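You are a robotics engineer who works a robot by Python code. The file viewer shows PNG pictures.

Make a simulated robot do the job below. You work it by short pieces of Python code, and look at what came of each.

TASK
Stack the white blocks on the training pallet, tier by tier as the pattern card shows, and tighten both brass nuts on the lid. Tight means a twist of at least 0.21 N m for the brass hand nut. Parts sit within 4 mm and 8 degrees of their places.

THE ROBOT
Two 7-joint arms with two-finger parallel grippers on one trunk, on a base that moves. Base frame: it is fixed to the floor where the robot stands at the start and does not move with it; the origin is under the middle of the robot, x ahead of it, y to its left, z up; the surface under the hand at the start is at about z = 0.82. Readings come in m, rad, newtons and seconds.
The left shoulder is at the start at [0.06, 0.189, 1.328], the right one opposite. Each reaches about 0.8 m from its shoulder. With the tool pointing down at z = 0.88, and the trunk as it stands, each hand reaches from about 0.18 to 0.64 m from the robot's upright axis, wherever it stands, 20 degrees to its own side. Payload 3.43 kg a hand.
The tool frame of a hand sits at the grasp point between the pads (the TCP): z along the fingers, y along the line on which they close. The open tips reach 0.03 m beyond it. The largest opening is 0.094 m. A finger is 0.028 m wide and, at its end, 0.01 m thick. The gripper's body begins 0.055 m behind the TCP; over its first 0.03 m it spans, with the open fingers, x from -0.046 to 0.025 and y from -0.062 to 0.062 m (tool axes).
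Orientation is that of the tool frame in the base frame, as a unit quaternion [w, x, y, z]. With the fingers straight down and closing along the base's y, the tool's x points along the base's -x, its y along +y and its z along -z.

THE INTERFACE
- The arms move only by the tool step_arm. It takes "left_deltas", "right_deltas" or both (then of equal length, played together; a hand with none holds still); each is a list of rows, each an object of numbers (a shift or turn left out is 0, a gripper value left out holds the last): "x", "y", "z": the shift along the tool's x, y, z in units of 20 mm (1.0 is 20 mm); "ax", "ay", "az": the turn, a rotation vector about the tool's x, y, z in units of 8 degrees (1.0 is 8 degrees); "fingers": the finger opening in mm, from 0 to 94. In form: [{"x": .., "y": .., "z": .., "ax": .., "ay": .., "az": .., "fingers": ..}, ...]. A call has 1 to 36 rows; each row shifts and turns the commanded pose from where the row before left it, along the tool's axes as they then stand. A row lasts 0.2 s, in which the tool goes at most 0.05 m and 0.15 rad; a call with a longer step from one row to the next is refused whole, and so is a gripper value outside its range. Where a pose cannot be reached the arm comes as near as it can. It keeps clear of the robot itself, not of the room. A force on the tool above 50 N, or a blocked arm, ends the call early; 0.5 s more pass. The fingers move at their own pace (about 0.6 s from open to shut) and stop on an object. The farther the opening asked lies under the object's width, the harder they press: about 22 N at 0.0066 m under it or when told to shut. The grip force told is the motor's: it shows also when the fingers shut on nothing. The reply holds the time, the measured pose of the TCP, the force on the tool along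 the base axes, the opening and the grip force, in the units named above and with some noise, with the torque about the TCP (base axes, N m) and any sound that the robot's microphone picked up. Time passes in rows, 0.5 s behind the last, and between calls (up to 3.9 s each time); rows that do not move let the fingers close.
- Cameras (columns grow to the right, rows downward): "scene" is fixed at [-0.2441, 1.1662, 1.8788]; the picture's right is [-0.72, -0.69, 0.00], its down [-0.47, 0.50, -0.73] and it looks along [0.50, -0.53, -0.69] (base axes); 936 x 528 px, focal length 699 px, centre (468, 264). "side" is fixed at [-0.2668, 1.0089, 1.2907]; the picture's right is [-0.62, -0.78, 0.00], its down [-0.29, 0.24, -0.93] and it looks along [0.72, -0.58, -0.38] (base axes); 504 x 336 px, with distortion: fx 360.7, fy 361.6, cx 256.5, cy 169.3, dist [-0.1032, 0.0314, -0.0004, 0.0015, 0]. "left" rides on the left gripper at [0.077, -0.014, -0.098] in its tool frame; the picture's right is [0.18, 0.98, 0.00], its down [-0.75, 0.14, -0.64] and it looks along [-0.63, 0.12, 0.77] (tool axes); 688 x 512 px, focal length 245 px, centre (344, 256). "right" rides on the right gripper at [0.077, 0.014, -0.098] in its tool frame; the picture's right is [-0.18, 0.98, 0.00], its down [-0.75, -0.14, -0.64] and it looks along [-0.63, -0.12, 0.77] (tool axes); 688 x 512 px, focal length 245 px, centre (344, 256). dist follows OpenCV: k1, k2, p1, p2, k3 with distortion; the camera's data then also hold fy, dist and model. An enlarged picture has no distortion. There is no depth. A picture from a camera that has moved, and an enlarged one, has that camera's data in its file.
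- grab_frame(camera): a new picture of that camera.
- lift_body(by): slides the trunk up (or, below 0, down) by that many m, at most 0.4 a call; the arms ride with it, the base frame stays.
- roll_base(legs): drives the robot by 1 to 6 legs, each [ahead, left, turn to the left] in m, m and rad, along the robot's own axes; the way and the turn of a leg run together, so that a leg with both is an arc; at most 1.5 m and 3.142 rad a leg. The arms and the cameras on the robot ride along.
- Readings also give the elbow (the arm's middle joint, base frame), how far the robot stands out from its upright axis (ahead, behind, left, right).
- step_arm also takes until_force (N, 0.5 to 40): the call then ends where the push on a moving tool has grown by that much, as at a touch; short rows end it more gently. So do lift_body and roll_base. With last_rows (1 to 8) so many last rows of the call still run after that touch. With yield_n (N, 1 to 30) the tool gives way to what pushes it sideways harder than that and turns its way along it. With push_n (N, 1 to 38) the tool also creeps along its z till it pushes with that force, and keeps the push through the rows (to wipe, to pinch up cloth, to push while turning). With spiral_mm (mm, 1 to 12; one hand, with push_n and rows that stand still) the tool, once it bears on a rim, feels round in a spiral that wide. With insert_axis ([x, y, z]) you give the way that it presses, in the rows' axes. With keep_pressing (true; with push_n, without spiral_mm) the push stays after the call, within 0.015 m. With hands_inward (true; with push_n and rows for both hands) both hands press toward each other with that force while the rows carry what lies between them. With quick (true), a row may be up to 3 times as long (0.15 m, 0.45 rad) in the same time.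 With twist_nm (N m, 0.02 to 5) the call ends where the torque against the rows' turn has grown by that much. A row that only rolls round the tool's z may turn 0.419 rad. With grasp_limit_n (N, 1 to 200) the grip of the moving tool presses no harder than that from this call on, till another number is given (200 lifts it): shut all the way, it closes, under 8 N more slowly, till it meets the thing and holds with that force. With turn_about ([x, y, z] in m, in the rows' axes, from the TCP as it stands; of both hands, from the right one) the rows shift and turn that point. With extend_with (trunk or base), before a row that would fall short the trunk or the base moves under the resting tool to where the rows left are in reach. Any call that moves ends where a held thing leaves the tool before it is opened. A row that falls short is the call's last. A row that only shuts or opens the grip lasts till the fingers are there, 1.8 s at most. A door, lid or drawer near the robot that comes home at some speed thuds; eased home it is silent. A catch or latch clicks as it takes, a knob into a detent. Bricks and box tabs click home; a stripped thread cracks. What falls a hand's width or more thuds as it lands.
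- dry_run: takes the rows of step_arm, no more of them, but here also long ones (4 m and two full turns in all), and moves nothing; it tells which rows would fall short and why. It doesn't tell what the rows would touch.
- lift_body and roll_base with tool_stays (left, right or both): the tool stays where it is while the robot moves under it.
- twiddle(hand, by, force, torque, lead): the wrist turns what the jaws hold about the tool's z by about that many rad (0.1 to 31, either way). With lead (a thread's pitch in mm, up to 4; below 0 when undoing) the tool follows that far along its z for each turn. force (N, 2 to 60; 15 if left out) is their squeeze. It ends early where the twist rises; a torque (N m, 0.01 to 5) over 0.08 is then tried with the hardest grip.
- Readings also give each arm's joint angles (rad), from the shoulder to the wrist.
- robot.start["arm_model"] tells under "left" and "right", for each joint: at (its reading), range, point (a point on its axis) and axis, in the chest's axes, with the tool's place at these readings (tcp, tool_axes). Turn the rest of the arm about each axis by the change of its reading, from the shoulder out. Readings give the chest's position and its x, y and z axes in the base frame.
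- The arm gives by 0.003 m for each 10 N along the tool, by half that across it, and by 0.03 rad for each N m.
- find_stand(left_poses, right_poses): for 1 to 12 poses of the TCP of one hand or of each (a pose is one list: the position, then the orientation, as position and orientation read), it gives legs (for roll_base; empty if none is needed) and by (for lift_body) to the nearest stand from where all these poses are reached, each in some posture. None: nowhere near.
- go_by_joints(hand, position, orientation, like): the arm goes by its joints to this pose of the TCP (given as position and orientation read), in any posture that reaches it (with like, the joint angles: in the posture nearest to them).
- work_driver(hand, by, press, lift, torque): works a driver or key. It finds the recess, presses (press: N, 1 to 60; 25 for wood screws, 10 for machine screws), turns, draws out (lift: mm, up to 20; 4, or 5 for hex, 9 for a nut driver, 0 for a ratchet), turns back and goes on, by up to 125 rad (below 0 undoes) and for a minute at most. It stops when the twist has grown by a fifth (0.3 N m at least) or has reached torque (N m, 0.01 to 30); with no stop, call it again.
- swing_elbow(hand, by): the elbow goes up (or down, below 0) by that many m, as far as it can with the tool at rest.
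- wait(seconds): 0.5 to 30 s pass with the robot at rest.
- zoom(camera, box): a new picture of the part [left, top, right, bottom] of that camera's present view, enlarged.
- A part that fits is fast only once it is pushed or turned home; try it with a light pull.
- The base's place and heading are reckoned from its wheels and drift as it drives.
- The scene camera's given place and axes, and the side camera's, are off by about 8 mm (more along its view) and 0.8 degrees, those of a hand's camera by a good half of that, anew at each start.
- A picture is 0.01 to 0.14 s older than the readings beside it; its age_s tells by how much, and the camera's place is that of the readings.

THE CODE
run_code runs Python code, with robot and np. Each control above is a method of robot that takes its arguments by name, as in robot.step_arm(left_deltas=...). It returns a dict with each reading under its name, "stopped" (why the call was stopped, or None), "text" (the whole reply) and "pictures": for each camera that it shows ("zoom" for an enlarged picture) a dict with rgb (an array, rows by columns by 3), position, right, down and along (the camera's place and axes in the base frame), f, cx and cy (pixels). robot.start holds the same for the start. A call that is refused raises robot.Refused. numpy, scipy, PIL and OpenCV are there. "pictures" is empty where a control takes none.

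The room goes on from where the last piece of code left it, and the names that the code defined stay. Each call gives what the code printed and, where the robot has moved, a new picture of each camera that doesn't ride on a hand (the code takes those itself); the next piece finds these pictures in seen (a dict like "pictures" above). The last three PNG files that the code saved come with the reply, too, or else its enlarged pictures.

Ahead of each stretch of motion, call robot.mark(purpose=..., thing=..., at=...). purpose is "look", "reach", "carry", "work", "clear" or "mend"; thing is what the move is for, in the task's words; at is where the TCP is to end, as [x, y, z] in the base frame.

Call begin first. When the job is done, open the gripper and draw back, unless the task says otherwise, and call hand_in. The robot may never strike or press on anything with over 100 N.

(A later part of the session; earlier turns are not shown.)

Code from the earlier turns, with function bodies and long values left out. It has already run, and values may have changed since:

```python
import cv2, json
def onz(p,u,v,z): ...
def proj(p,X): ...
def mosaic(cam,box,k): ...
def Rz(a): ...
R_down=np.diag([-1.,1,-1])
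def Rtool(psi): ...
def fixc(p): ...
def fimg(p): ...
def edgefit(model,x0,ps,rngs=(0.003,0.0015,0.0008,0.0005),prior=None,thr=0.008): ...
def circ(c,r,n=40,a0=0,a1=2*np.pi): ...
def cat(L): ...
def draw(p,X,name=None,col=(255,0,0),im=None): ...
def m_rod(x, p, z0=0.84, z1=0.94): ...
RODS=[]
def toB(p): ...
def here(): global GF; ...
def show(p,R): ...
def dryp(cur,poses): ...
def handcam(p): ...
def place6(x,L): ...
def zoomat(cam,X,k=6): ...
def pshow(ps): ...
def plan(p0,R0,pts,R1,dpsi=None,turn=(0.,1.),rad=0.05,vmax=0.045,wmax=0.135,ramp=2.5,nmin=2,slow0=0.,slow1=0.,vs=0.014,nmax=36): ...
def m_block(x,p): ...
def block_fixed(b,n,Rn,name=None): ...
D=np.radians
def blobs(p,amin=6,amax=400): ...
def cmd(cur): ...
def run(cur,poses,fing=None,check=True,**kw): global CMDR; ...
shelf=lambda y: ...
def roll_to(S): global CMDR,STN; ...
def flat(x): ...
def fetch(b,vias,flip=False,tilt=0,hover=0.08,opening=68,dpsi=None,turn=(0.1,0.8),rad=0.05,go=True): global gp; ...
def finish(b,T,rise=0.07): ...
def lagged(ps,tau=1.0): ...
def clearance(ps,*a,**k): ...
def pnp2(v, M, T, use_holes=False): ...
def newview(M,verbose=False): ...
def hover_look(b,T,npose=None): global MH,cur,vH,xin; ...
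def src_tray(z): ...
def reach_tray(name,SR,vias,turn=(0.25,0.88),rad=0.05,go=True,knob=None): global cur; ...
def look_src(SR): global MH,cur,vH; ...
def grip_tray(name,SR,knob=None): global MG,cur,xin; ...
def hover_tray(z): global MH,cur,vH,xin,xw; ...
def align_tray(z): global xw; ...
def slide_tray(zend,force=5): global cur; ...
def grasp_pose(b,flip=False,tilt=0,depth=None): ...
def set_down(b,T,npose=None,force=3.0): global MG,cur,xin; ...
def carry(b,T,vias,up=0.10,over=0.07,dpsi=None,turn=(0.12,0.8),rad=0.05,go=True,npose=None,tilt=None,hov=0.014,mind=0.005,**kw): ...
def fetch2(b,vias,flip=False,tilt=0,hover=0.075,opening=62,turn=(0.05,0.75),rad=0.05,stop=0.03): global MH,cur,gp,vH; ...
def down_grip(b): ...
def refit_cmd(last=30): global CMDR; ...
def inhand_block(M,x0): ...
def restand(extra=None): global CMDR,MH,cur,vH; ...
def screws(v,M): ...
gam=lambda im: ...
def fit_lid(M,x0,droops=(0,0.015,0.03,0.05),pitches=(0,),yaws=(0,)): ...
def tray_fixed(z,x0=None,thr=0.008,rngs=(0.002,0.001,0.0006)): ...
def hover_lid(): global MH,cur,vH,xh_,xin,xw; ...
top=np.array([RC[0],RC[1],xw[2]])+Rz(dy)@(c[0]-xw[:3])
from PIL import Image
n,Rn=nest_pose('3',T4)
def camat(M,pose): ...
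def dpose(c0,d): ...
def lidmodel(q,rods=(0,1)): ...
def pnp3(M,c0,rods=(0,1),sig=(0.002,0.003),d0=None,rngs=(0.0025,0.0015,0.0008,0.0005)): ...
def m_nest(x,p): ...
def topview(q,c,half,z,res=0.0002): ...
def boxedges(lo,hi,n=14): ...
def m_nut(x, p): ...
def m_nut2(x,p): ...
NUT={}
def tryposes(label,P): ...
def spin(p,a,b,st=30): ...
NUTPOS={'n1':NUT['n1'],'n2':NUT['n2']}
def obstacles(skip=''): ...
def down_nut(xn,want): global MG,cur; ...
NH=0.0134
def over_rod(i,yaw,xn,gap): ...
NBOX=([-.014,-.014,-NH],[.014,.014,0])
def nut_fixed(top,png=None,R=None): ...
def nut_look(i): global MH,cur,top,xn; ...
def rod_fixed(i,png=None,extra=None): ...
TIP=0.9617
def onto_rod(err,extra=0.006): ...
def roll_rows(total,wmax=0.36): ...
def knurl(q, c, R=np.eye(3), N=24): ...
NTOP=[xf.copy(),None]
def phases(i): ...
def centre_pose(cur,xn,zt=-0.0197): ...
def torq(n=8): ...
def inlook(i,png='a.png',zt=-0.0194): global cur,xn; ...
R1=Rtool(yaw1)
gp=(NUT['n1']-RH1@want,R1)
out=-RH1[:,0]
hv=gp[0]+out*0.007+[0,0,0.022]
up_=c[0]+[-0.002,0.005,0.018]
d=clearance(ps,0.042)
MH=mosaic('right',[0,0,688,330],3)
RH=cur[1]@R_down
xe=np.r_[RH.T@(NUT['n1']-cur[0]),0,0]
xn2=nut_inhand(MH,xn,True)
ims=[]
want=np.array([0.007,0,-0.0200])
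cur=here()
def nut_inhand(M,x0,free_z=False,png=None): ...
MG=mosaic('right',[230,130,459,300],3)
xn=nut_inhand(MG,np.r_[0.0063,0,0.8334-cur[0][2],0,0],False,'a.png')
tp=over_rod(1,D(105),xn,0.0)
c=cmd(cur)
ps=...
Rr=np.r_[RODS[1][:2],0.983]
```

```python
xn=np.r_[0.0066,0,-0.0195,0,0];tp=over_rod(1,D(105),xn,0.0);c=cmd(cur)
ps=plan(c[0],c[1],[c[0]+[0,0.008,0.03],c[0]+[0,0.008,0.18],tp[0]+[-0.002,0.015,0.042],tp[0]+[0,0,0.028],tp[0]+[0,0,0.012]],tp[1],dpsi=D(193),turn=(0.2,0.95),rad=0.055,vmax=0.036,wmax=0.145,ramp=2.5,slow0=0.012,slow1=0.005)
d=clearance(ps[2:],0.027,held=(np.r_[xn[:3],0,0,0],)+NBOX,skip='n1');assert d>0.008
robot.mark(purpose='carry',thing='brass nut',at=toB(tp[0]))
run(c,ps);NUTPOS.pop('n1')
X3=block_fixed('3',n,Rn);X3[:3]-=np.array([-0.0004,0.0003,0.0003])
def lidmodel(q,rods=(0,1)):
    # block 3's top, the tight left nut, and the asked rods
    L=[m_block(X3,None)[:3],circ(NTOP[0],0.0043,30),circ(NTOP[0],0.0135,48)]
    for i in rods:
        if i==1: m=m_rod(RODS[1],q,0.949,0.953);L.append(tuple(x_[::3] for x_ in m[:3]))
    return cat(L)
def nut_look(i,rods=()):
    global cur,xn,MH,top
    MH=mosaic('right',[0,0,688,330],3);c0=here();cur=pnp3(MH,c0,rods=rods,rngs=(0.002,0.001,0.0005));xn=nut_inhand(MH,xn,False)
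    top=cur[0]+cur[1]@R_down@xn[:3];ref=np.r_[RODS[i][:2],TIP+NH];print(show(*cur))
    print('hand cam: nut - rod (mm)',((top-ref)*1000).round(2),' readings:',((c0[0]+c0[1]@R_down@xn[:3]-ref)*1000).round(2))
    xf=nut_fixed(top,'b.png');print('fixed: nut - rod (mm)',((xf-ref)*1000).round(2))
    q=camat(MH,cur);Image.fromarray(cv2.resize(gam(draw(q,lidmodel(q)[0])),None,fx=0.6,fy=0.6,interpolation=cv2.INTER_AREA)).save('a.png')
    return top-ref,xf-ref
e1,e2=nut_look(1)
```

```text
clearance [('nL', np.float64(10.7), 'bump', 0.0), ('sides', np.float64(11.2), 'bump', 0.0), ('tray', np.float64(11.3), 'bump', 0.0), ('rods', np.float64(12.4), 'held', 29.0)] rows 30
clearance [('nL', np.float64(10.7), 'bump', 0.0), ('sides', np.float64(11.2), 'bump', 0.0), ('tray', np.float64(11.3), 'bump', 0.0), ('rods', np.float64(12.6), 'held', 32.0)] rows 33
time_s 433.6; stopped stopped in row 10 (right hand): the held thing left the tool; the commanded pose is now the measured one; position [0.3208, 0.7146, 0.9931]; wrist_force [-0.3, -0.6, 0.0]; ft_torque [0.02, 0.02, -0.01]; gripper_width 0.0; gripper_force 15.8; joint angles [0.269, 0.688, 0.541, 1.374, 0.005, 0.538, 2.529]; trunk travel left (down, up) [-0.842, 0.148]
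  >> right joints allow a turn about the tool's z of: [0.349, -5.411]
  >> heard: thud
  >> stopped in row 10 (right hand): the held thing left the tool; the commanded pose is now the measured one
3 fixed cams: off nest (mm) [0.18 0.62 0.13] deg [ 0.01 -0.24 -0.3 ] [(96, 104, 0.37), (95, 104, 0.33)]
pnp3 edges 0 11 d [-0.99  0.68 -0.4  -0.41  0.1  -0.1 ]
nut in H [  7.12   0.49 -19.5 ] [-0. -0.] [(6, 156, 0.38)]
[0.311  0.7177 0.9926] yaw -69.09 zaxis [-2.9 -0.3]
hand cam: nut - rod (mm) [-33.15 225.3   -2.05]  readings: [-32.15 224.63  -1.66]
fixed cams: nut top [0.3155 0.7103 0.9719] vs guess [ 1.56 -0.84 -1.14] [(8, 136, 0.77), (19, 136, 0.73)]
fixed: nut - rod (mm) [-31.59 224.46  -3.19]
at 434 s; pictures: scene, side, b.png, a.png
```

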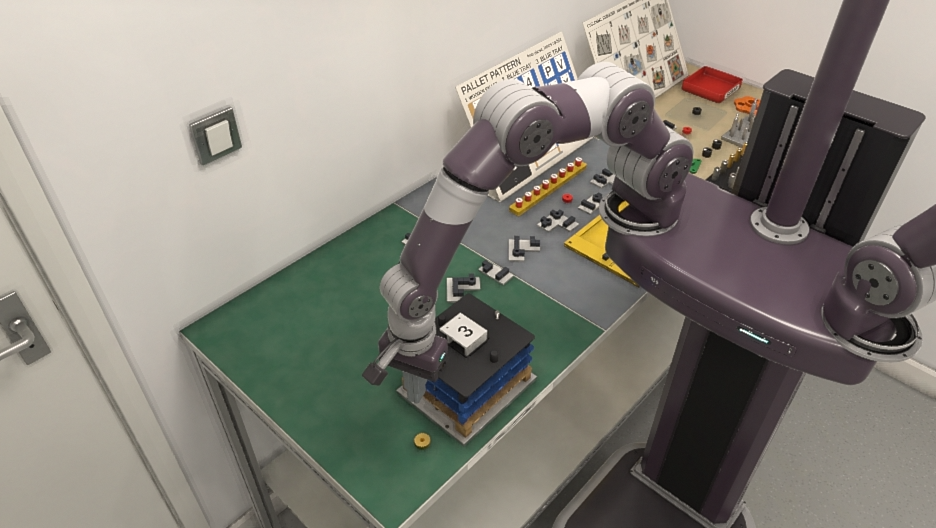

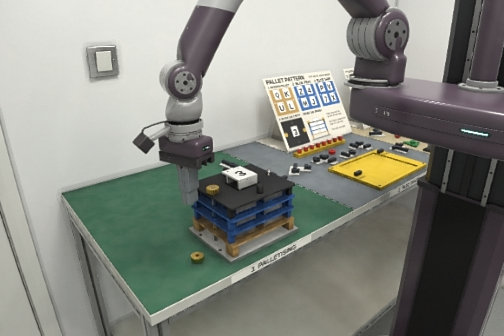

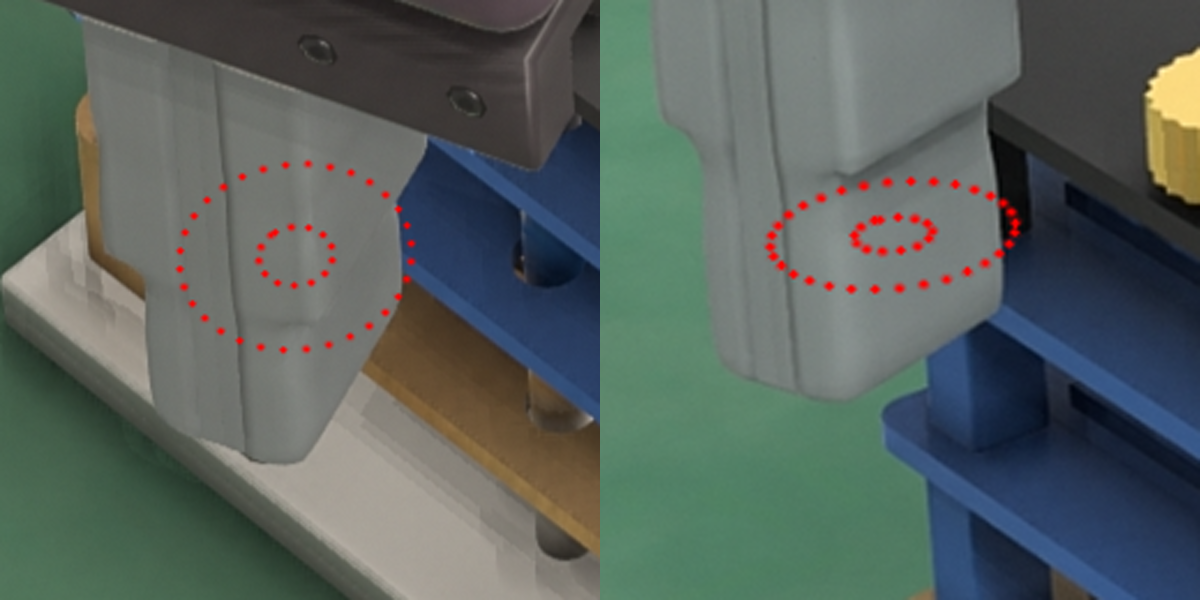

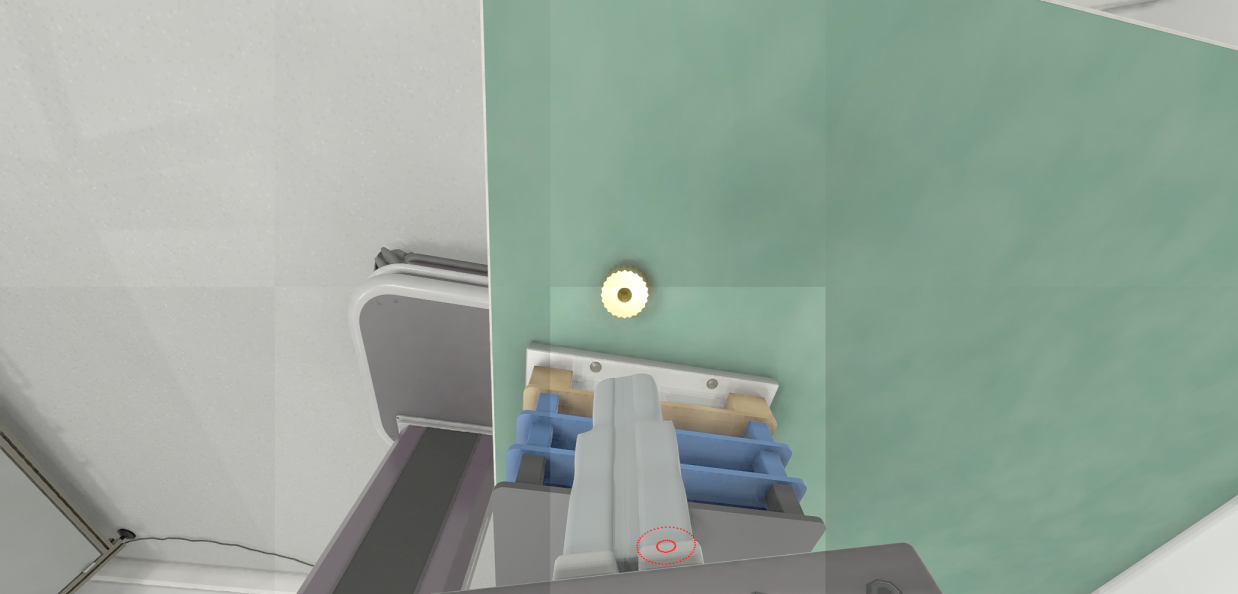

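```python
q=fixc(zoomat('scene',NUT['n1']+[0,0.009,0]))
rgb=q['rgb'].astype(int);mask=(rgb[...,0]>150)&(rgb[...,0]-rgb[...,2]>70)
u,v=proj(q,NUT['n1']+[0,0.009,0])[0];yy,xx=np.nonzero(mask);k=np.hypot(xx-u,yy-v)<70;g=onz(q,xx[k].mean(),yy[k].mean(),0.8334);print(g)
qs=[fixc(zoomat(cam,g)) for cam in ('scene','side')]
x,info=edgefit(m_nut2,np.r_[g,0.0043,0.0135],qs,rngs=(0.002,0.0012,0.0007),prior=[.01,.01,.01,.0001,.0001]);print(x,info)
x,info=edgefit(m_nut,x[:3],qs,rngs=(0.001,0.0007));print(x,info);NUT['n1b']=x
row=[]
for q in qs+[camat(mosaic('right',[287,110,402,205],6),here())]:
    u,v=proj(q,x-[0,0,0.005])[0];w={'scene':90,'side':70,'right':130}[q['cam']]
    im=cv2.getRectSubPix(np.ascontiguousarray(q['rgb']).astype(np.uint8),(2*w,2*w),(float(u),float(v)));row.append(cv2.resize(im,(450,450),interpolation=cv2.INTER_CUBIC))
Image.fromarray(np.hstack(row)).save('a.png')
xl=nut_fixed(NTOP[0]);print(knurl(fixc(zoomat('scene',NTOP[0])),NTOP[0]))
```

```text
[0.3114 0.7148 0.8334]
[0.3115 0.712  0.8333 0.0042 0.0136] [(120, 136, 0.51), (123, 136, 0.32)]
[0.3116 0.712  0.8333] [(36, 40, 0.24), (35, 40, 0.22)]
fixed cams: nut top [0.342  0.6462 0.9615] vs guess [-0.64  0.39  0.38] [(14, 136, 0.52), (128, 136, 0.33)]
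(12.9, 0.004)
at 434 s; pictures: a.png
```

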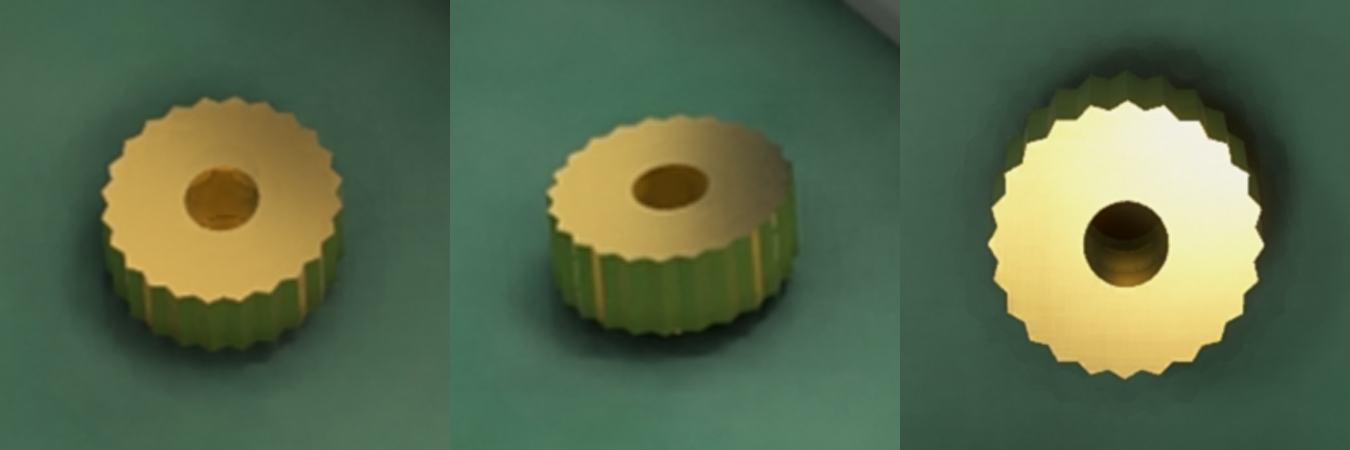

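```python
NUTPOS['n1']=NUT['n1b'];cur=here();CMDR=cur[1].copy();c=cmd(cur);print(show(*cur))
R1=Rtool(D(-87.5));RH1=R1@R_down;out=-RH1[:,0]
want=np.array([0.0,0,-0.0186]);gp=(NUT['n1b']-RH1@want,R1);hv=gp[0]+out*0.004+[0,0,0.02]
ps=plan(c[0],c[1],[hv+out*0.002+[0,0,0.04],hv],R1,turn=(0.0,0.42),rad=0.03,vmax=0.026,ramp=3,slow1=0.005)
d=clearance(ps,0.042);clearance([ps[-1],gp],0.042,skip='n1');print(dryp(c,ps+[gp]));assert d>0.008
robot.mark(purpose='mend',thing='brass nut',at=toB(gp[0]))
run(c,ps,fing=[42]*len(ps));cur=here();print(show(*cur),'aim',hv)
MH=mosaic('right',[230,100,459,270],3);RH=cur[1]@R_down;xe=np.r_[RH.T@(NUT['n1b']-cur[0]),0,0];print('expected',(xe[:3]*1000).round(2))
xn=nut_inhand(MH,xe,False,'a.png');xn2=nut_inhand(MH,xn,True)
```

```text
[0.312 0.717 0.993] yaw -69.09 zaxis [-2.8  0.1]
clearance [('n1', np.float64(11.1), 'f1', 8.0), ('nL', np.float64(12.4), 'bump', 8.0), ('sides', np.float64(12.6), 'bump', 8.0), ('tray', np.float64(12.7), 'bump', 8.0)] rows 9
clearance [('n1', np.float64(11.3), 'f2', 11.0), ('nL', np.float64(12.4), 'bump', 11.0), ('sides', np.float64(12.6), 'bump', 11.0), ('tray', np.float64(12.7), 'bump', 11.0)] rows 12
clearance [('nL', np.float64(8.5), 'bump', 1.0), ('sides', np.float64(8.6), 'bump', 1.0), ('tray', np.float64(8.7), 'bump', 1.0), ('rods', np.float64(18.6), 'bump', 1.0)] rows 2
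clearance [('nL', np.float64(8.6), 'bump', 4.0), ('sides', np.float64(8.7), 'bump', 4.0), ('tray', np.float64(8.8), 'bump', 4.0), ('rods', np.float64(18.7), 'bump', 4.0)] rows 5
every row is in reach
time_s 435.6; stopped None; position [0.3196, 0.7129, 0.8706]; wrist_force [0.6, -0.3, -0.5]; ft_torque [0.0, 0.0, 0.0]; gripper_width 0.0421; gripper_force 0.0; joint angles [0.267, 1.031, 0.559, 1.155, 0.007, 0.396, 2.85]; trunk travel left (down, up) [-0.842, 0.148]
  >> right joints allow a turn about the tool's z of: [0.175, -5.76]
[0.3112 0.716  0.8707] yaw -87.51 zaxis [-2.7 -3. ] aim [0.3114 0.716  0.8719]
expected [  3.98   0.34 -37.48]
nut in H [  3.84   0.95 -37.48] [-0.01 -0.02] [(133, 156, 0.66)]
nut in H [  3.45   0.98 -36.88] [-0.   -0.01] [(138, 156, 0.65)]
at 436 s; pictures: scene, side, a.png
```

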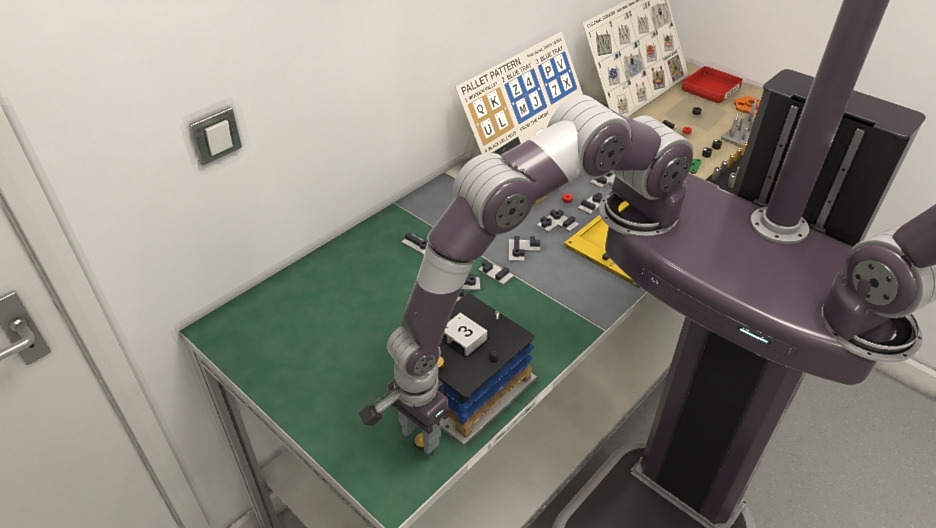

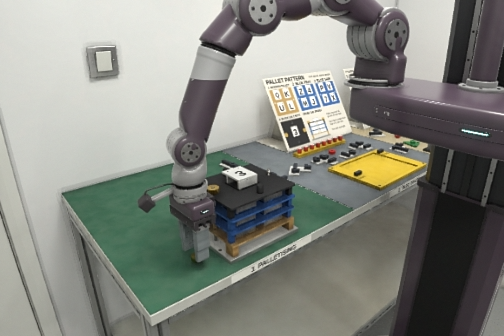

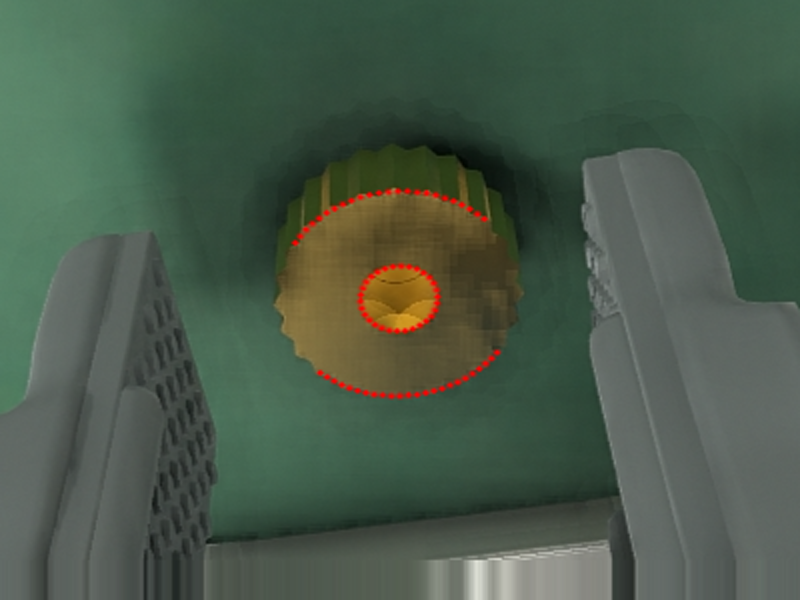

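```python
want=np.array([0.0002,0,-0.0188]);xn=down_nut((xn+xn2)/2,want)
xn=nut_inhand(MG,np.r_[0,0,0.8334-cur[0][2],0,0],False,'a.png');print(knurl(handcam(MG),xn[:3]))
```

```text
time_s 437.1; stopped None; position [0.3205, 0.7106, 0.8536]; wrist_force [-0.7, -0.2, 0.5]; ft_torque [-0.03, -0.01, 0.02]; gripper_width 0.0421; gripper_force 0.1; joint angles [0.272, 1.082, 0.56, 1.126, 0.007, 0.375, 2.843]; trunk travel left (down, up) [-0.842, 0.148]
  >> right joints allow a turn about the tool's z of: [0.175, -5.76]
nut in H [  0.33  -0.55 -19.84] [-0.    0.01] [(131, 156, 0.68)]
[0.3124 0.713  0.8535] yaw -87.49 zaxis [-2.8 -2.6]
nut in H [  0.5   -0.57 -20.06] [-0.    0.01] [(137, 156, 0.68)]
(8.23, 0.049)
at 437 s; pictures: scene, side, a.png
```

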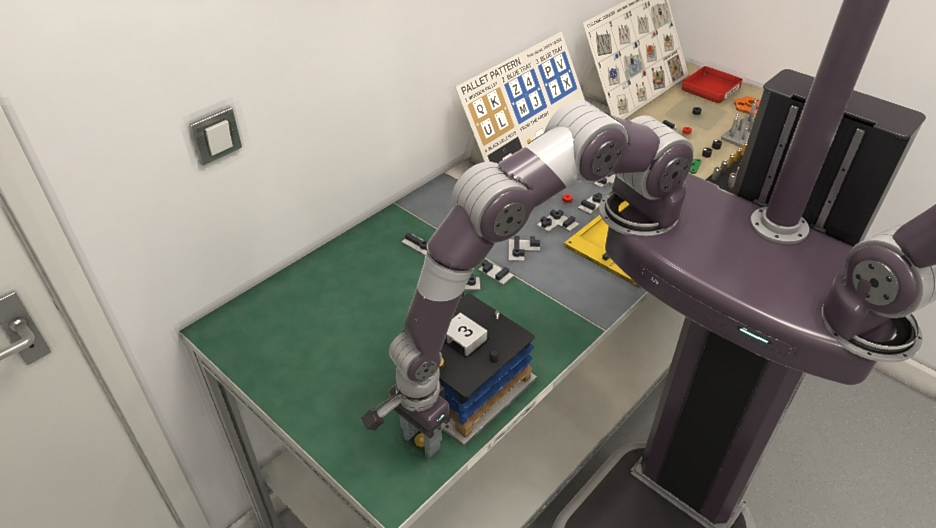

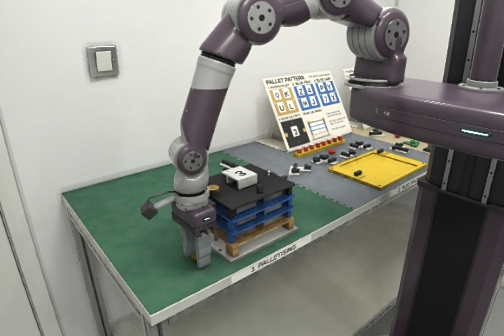

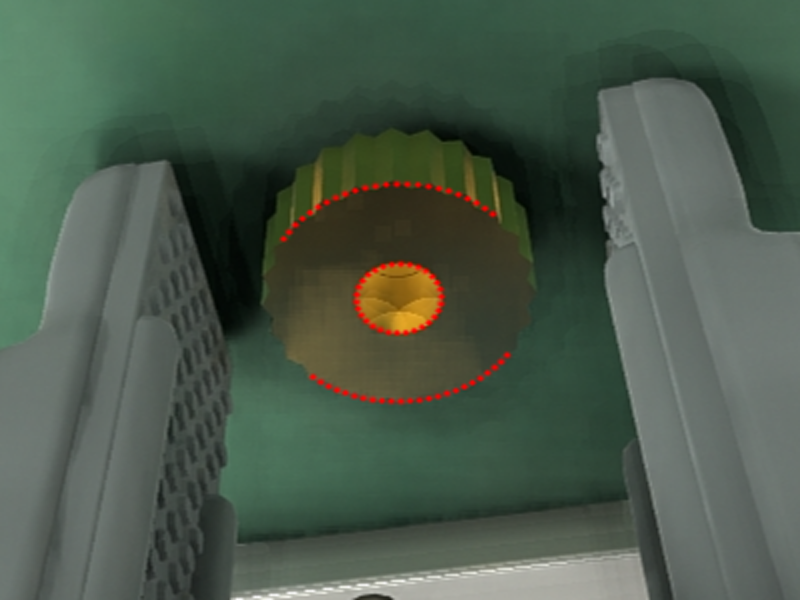

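```python
c=cmd(cur);RH=cur[1]@R_down;g=(c[0]+RH@[0.0004,-0.0005,-0.0015],c[1])
run(c,[g,g,g],fing=[None,None,0]);cur=here();print(show(*cur))
MG=mosaic('right',[230,130,459,300],3);xn=nut_inhand(MG,np.r_[0,0,0.8334-cur[0][2],0,0],False,'a.png');print(knurl(handcam(MG),xn[:3]));xn0=xn.copy()
robot.mark(purpose='carry',thing='brass nut',at=toB(over_rod(1,D(105),xn,0.0)[0]))
c=cmd(cur);ps=plan(c[0],c[1],[c[0]+[0,0.003,0.016]],c[1],vmax=0.008,ramp=2);run(c,ps)
def slip():
    M=mosaic('right',[230,130,459,300],3);h=handcam(M);fimg(h)
    def m(x,p): return cat([circ([xn0[0],x[0],x[1]],0.0043,60)])+(None,)
    x,info=edgefit(m,xn0[1:3],[h],rngs=(0.003,0.0012,0.0008));print('hole at fixed x: y,z',(x*1000).round(2),'was',(xn0[1:3]*1000).round(2),info,knurl(h,np.r_[xn0[0],x]));return M
M=slip();Image.fromarray(M['rgb']).save('b.png')
```

```text
time_s 438.0; stopped None; position [0.3193, 0.7087, 0.8528]; wrist_force [-0.2, -0.8, -0.5]; ft_torque [0.04, 0.01, -0.03]; gripper_width 0.0268; gripper_force 22.2; joint angles [0.269, 1.08, 0.564, 1.129, -0.005, 0.365, 2.857]; trunk travel left (down, up) [-0.842, 0.148]
  >> left_mean force: [0.22, -0.24, -0.26]
  >> right_mean force: [-0.21, -0.07, -0.09]
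  >> right joints allow a turn about the tool's z of: [0.175, -5.76]
[0.3114 0.7116 0.8524] yaw -87.38 zaxis [2.3 1.1]
nut in H [  0.62   0.02 -18.96] [ 0.   -0.04] [(123, 156, 0.67)]
(7.86, 0.04)
time_s 439.4; stopped None; position [0.3186, 0.7121, 0.8704]; wrist_force [-0.8, -0.5, -0.2]; ft_torque [0.01, 0.02, -0.02]; gripper_width 0.0268; gripper_force 22.0; joint angles [0.265, 1.035, 0.564, 1.157, -0.003, 0.384, 2.861]; trunk travel left (down, up) [-0.842, 0.148]
  >> right joints allow a turn about the tool's z of: [0.175, -5.76]
hole at fixed x: y,z [ -0.  -18.9] was [  0.02 -18.96] [(58, 60, 0.51)] (7.92, 0.053)
at 439 s; pictures: scene, side, a.png, b.png
```

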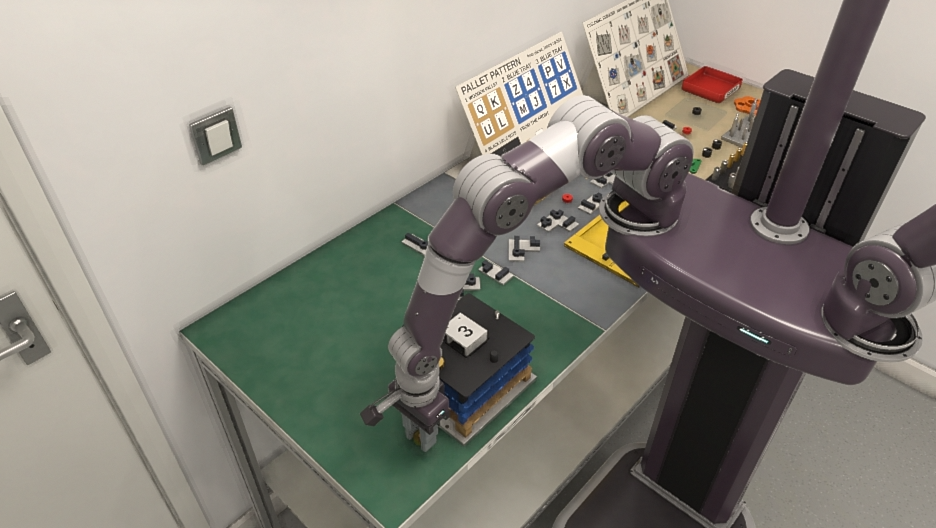

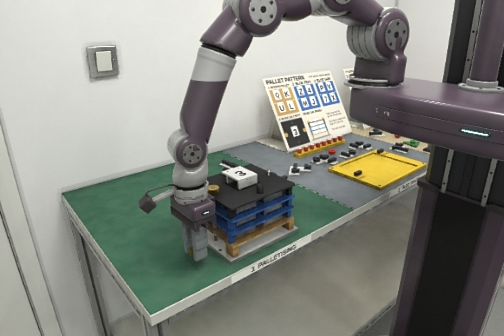

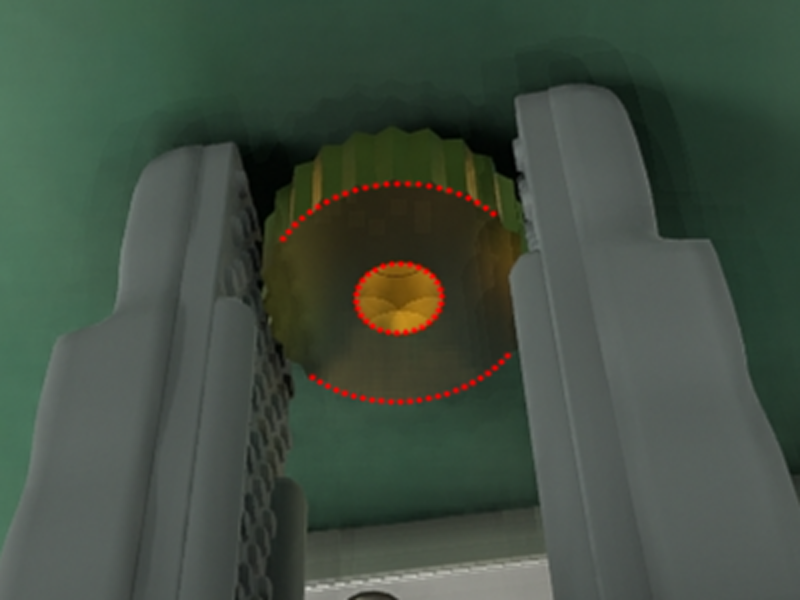

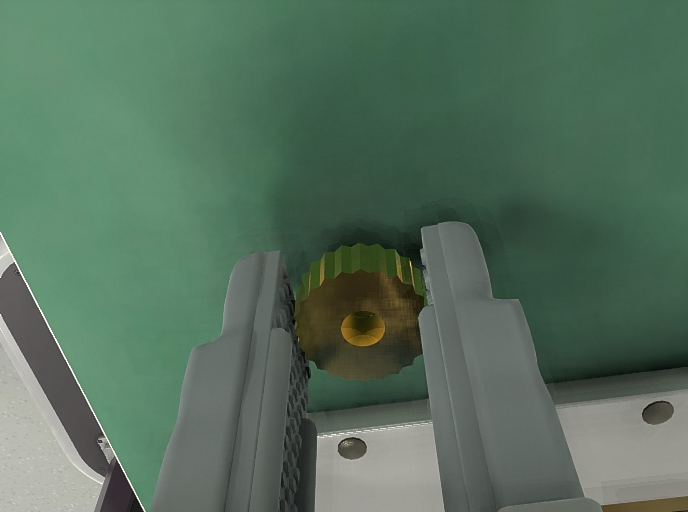

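```python
cur=here();xn=np.r_[0.0004,0,-0.0188,0,0];tp=over_rod(1,D(105),xn,0.0);c=cmd(cur)
ps=plan(c[0],c[1],[c[0]+[0,0.003,0.16],tp[0]+[-0.002,0.015,0.038],tp[0]+[0,0,0.026],tp[0]+[0,0,0.012]],tp[1],dpsi=D(193),turn=(0.15,0.96),rad=0.055,vmax=0.024,wmax=0.135,ramp=3,slow1=0.005)
d=clearance(ps[1:],0.027,held=(np.r_[xn[:3],0,0,0],)+NBOX,skip='n1');assert d>0.008
r=run(c,ps);assert r['stopped'] is None
NUTPOS.pop('n1');M=slip()
e1,e2=nut_look(1)
```

```text
clearance [('sides', np.float64(11.6), 'bump', 0.0), ('tray', np.float64(11.7), 'bump', 0.0), ('nL', np.float64(11.7), 'bump', 0.0), ('rods', np.float64(12.4), 'held', 31.0)] rows 32
clearance [('sides', np.float64(11.6), 'bump', 0.0), ('tray', np.float64(11.7), 'bump', 0.0), ('nL', np.float64(11.7), 'bump', 0.0), ('rods', np.float64(12.6), 'held', 34.0)] rows 35
time_s 446.5; stopped None; position [0.3554, 0.4806, 1.0046]; wrist_force [0.3, -1.5, -0.2]; ft_torque [-0.01, 0.02, 0.03]; gripper_width 0.0268; gripper_force 22.1; joint angles [0.674, 0.157, 0.883, 2.032, 0.082, 0.066, -0.988]; trunk travel left (down, up) [-0.842, 0.148]
  >> right joints allow a turn about the tool's z of: [6.283, -4.887]
hole at fixed x: y,z [  0.02 -18.89] was [  0.02 -18.96] [(58, 60, 0.21)] (7.73, 0.087)
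pnp3 edges 26 10 d [ 0.78 -0.73  1.07 -1.68  4.    0.02]
nut in H [  0.59   0.02 -18.8 ] [-0.01 -0.02] [(141, 156, 0.68)]
[0.35   0.4832 1.0051] yaw 104.72 zaxis [-4.8  6.2]
hand cam: nut - rod (mm) [ 2.66 -2.05 11.22]  readings: [ 1.95 -1.29 10.15]
fixed cams: nut top [0.349  0.4853 0.9858] vs guess [-0.69  1.5  -0.49] [(84, 136, 0.42), (84, 136, 0.46)]
fixed: nut - rod (mm) [ 1.97 -0.55 10.73]
at 446 s; pictures: scene, side, b.png, a.png
```

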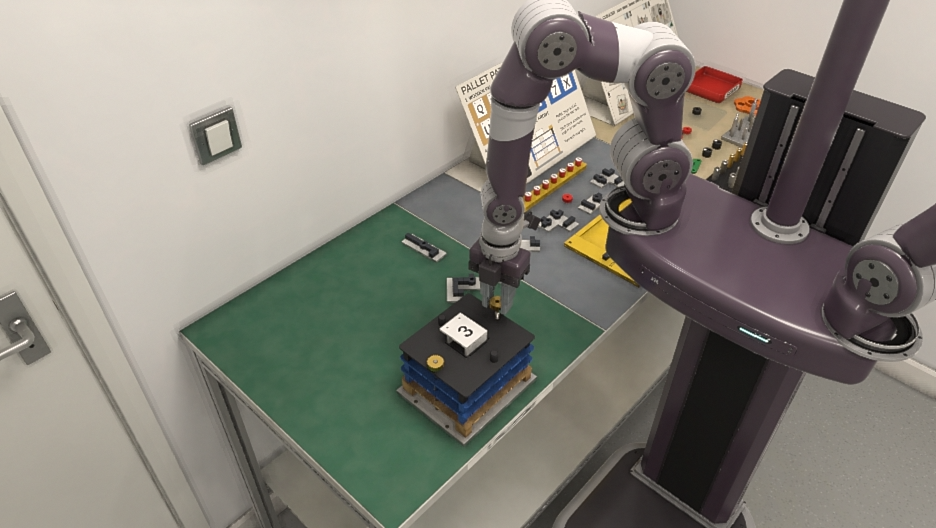

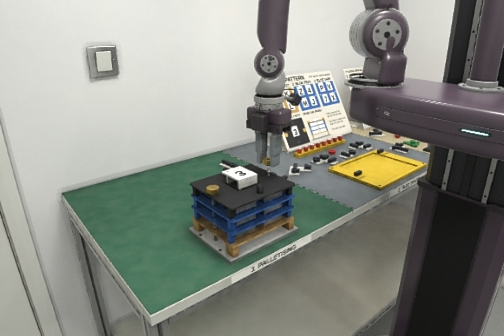

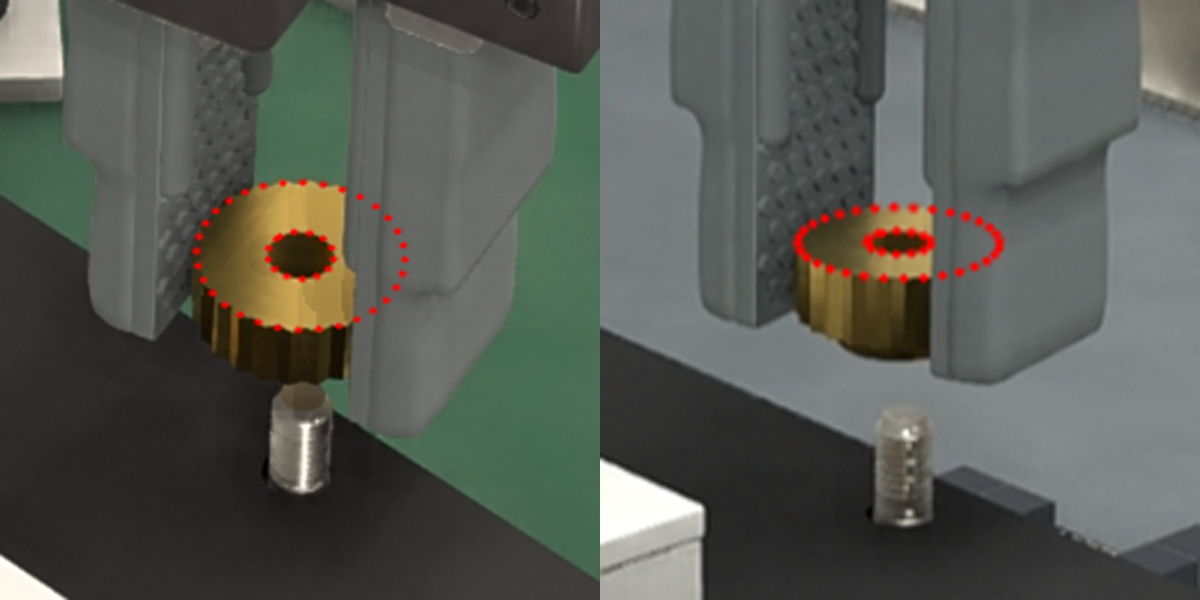

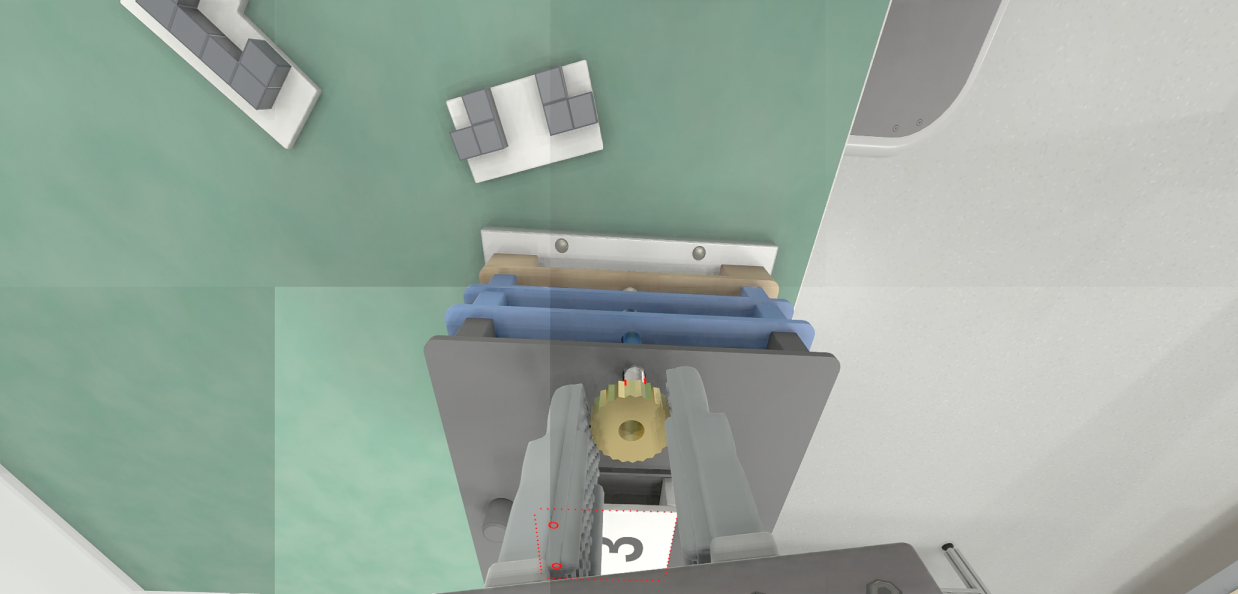

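```python
cur=here()
r=onto_rod(np.array([0.00195,-0.0007,0.0106]),extra=0.0115)
cur=here();print(show(*cur));top=cur[0]+cur[1]@R_down@xn[:3];ref=np.r_[RODS[1][:2],TIP+NH]
xf=nut_fixed(top,'b.png');print('fixed: nut - rod (mm)',((xf-ref)*1000).round(2),'readings',((top-ref)*1000).round(2));M=slip();Image.fromarray(M['rgb']).save('a.png')
```

```text
time_s 450.3; stopped stopped in row 17 (right hand): the force on the tool changed by as much as was asked; the commanded pose now lies on the row's line, as far along as the tool got; position [0.3528, 0.4824, 0.9859]; wrist_force [2.3, -0.4, 0.7]; ft_torque [-0.01, -0.06, -0.03]; gripper_width 0.0267; gripper_force 21.9; joint angles [0.661, 0.18, 0.967, 1.958, 0.14, 0.033, -1.031]; trunk travel left (down, up) [-0.842, 0.148]
  >> right joints allow a turn about the tool's z of: [6.283, -4.887]
  >> stopped in row 17 (right hand): the force on the tool changed by as much as was asked; the commanded pose now lies on the row's line, as far along as the tool got
[0.3466 0.4858 0.9852] yaw 104.70 zaxis [0.9 7.1]
fixed cams: nut top [0.347  0.486  0.9663] vs guess [ 0.49 -0.42 -0.17] [(88, 136, 0.55), (91, 136, 0.38)]
fixed: nut - rod (mm) [-0.11  0.15 -8.84] readings [-0.6   0.57 -8.67]
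hole at fixed x: y,z [ -0.07 -19.95] was [  0.02 -18.96] [(58, 60, 0.27)] (5.51, 0.085)
at 450 s; pictures: scene, side, b.png, a.png
```

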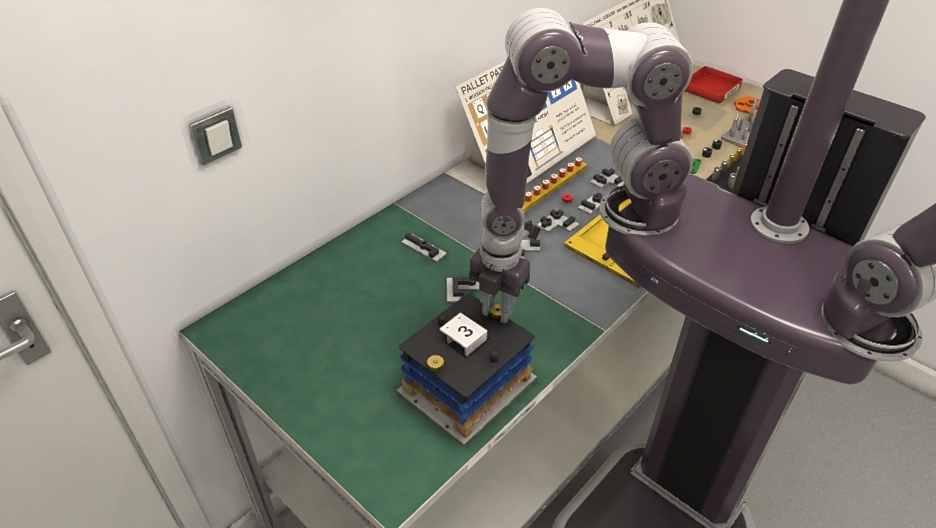

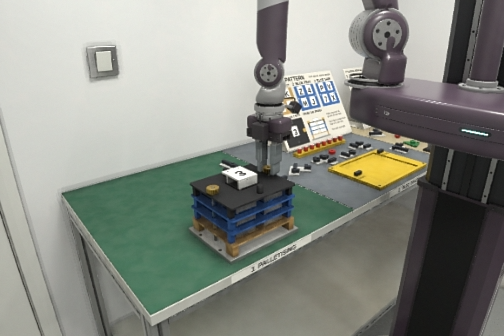

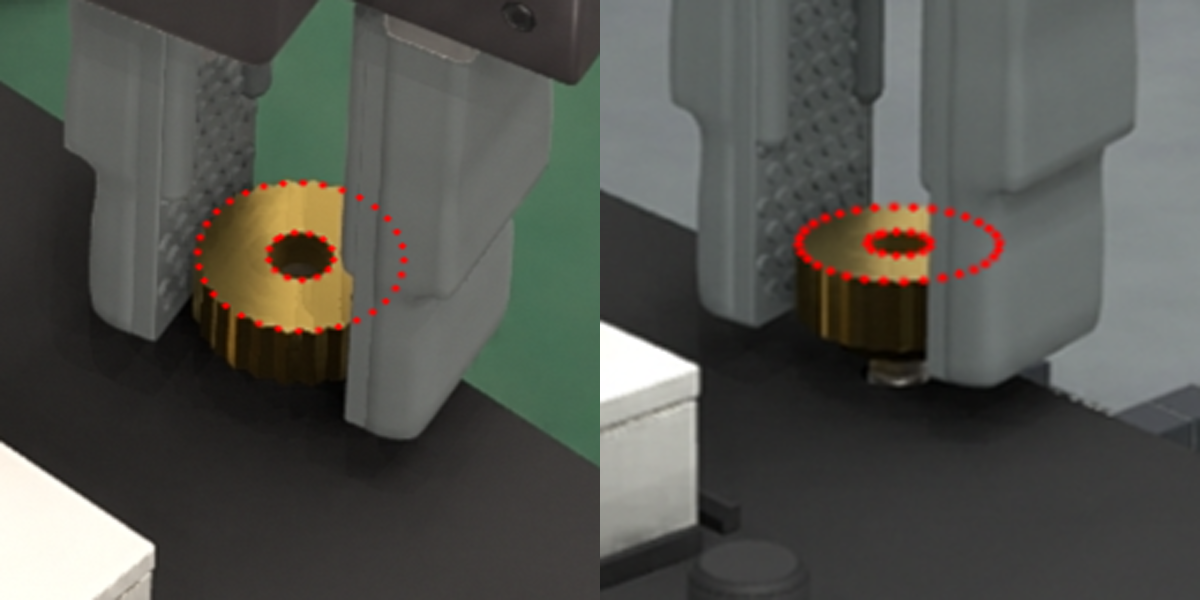

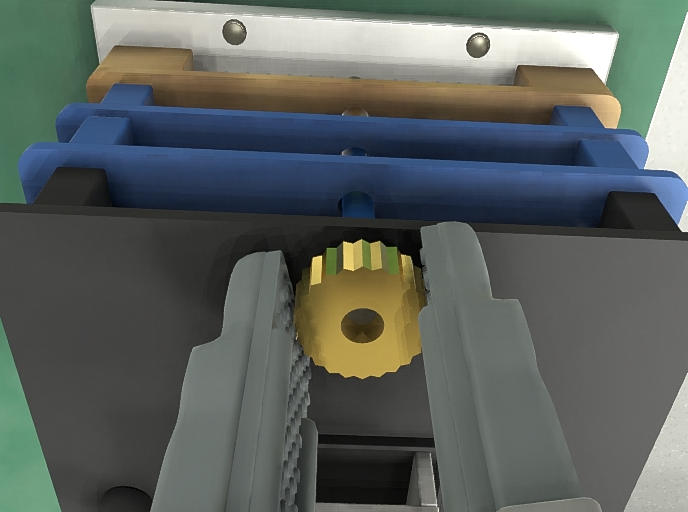

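```python
TURNED=0
def state(png='b.png'):
    global cur,xf
    cur=here();print(show(*cur));g=np.r_[RODS[1][:2],0.9663-TURNED/2/np.pi*0.00125];g[2]=max(g[2],0.961)
    xf=nut_fixed(g,png);print('turned',round(TURNED,2),'nut top',xf[2].round(4),'left (rad)',round((xf[2]-0.9611)/0.00125*2*np.pi,1))
def stroke(total,twist=0.15,push=3.0,wmax=0.38):
    global TURNED
    c=cmd(cur);ps=[(c[0],c[1]@Rz(a)) for a in np.cumsum(roll_rows(total,wmax))]
    r=run(c,ps,push_n=push,twist_nm=twist);TURNED+=total;return r
robot.mark(purpose='work',thing='brass nut',at=toB(cur[0]-[0,0,0.005]))
r=stroke(3.8);state()
MG=mosaic('right',[230,130,459,300],3);xn=nut_inhand(MG,np.r_[0,0,xf[2]-cur[0][2],0,0],True,'a.png')
```

```text
time_s 453.2; stopped None; position [0.3535, 0.4817, 0.9852]; wrist_force [1.7, -1.1, 0.9]; ft_torque [-0.03, -0.01, 0.03]; gripper_width 0.0266; gripper_force 21.7; joint angles [0.66, 0.236, 0.897, 2.002, 1.932, 0.002, 0.97]; trunk travel left (down, up) [-0.842, 0.148]
  >> right joints allow a turn about the tool's z of: [2.967, -6.283]
[0.3466 0.4846 0.9847] yaw -112.70 zaxis [2.3 6.2]
fixed cams: nut top [0.3469 0.4862 0.9657] vs guess [-0.18  0.32  0.12] [(30, 136, 0.46), (28, 136, 0.65)]
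turned 3.8 nut top 0.9657 left (rad) 23.0
nut in H [ -0.56   0.11 -18.12] [ 0. -0.] [(135, 156, 0.62)]
at 453 s; pictures: scene, side, b.png, a.png
```

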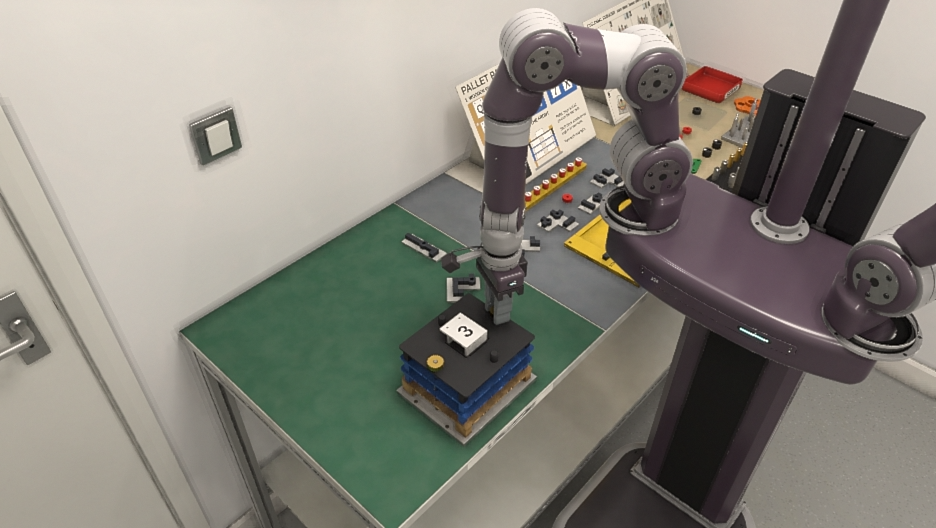

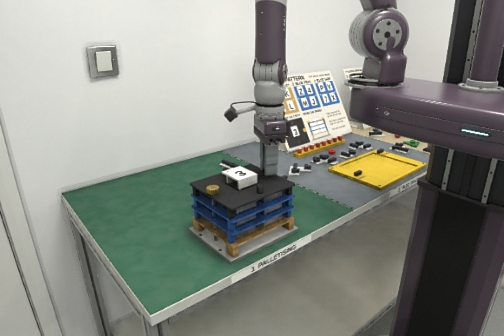

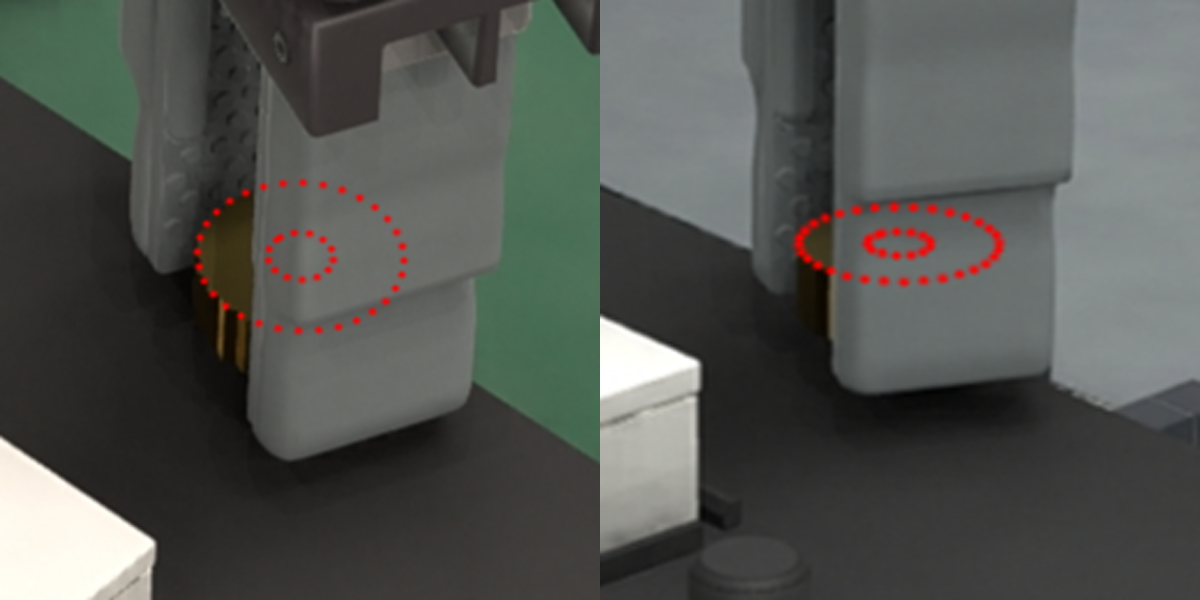

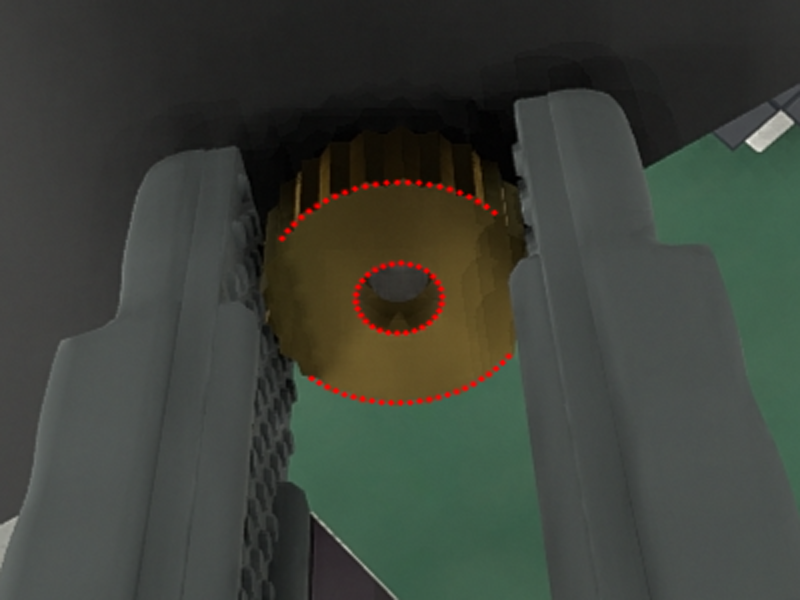

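```python
def back(total,shift=(0,0,0)):
    c=cmd(cur);p=c[0]+np.array(shift)
    ps=[c]+([(p,c[1])] if np.linalg.norm(shift)>0 else [])
    f=[38]+[None]*(len(ps)-1)
    rl=[(p,c[1]@Rz(-a)) for a in np.cumsum(roll_rows(total,0.40))];ps+=rl+[rl[-1]];f+=[None]*len(rl)+[None]
    r=run(c,ps,fing=f);assert r['stopped'] is None;return r
def centred():
    global xn,cur
    cur=here();MG=mosaic('right',[230,130,459,300],3);xn=nut_inhand(MG,np.r_[0,0,xf[2]-cur[0][2],0,0],False,'a.png');x2=nut_inhand(MG,xn,True);xn=(xn+x2)/2
    print(show(*cur));return xn
back(6.9);centred()
```

```text
time_s 459.4; stopped None; position [0.3525, 0.4828, 0.9817]; wrist_force [0.3, -0.7, 0.1]; ft_torque [0.01, -0.02, 0.01]; gripper_width 0.0376; gripper_force 0.1; joint angles [0.656, 0.241, 0.904, 1.993, -0.963, -0.002, -3.028]; trunk travel left (down, up) [-0.842, 0.148]
  >> right joints allow a turn about the tool's z of: [6.283, -1.745]
nut in H [  0.19   0.55 -16.09] [ 0. -0.] [(138, 156, 0.64)]
nut in H [  0.2    0.55 -16.1 ] [-0. -0.] [(140, 156, 0.63)]
[0.3459 0.485  0.9818] yaw -77.50 zaxis [1.1 4. ]
at 459 s; pictures: scene, side, a.png
```

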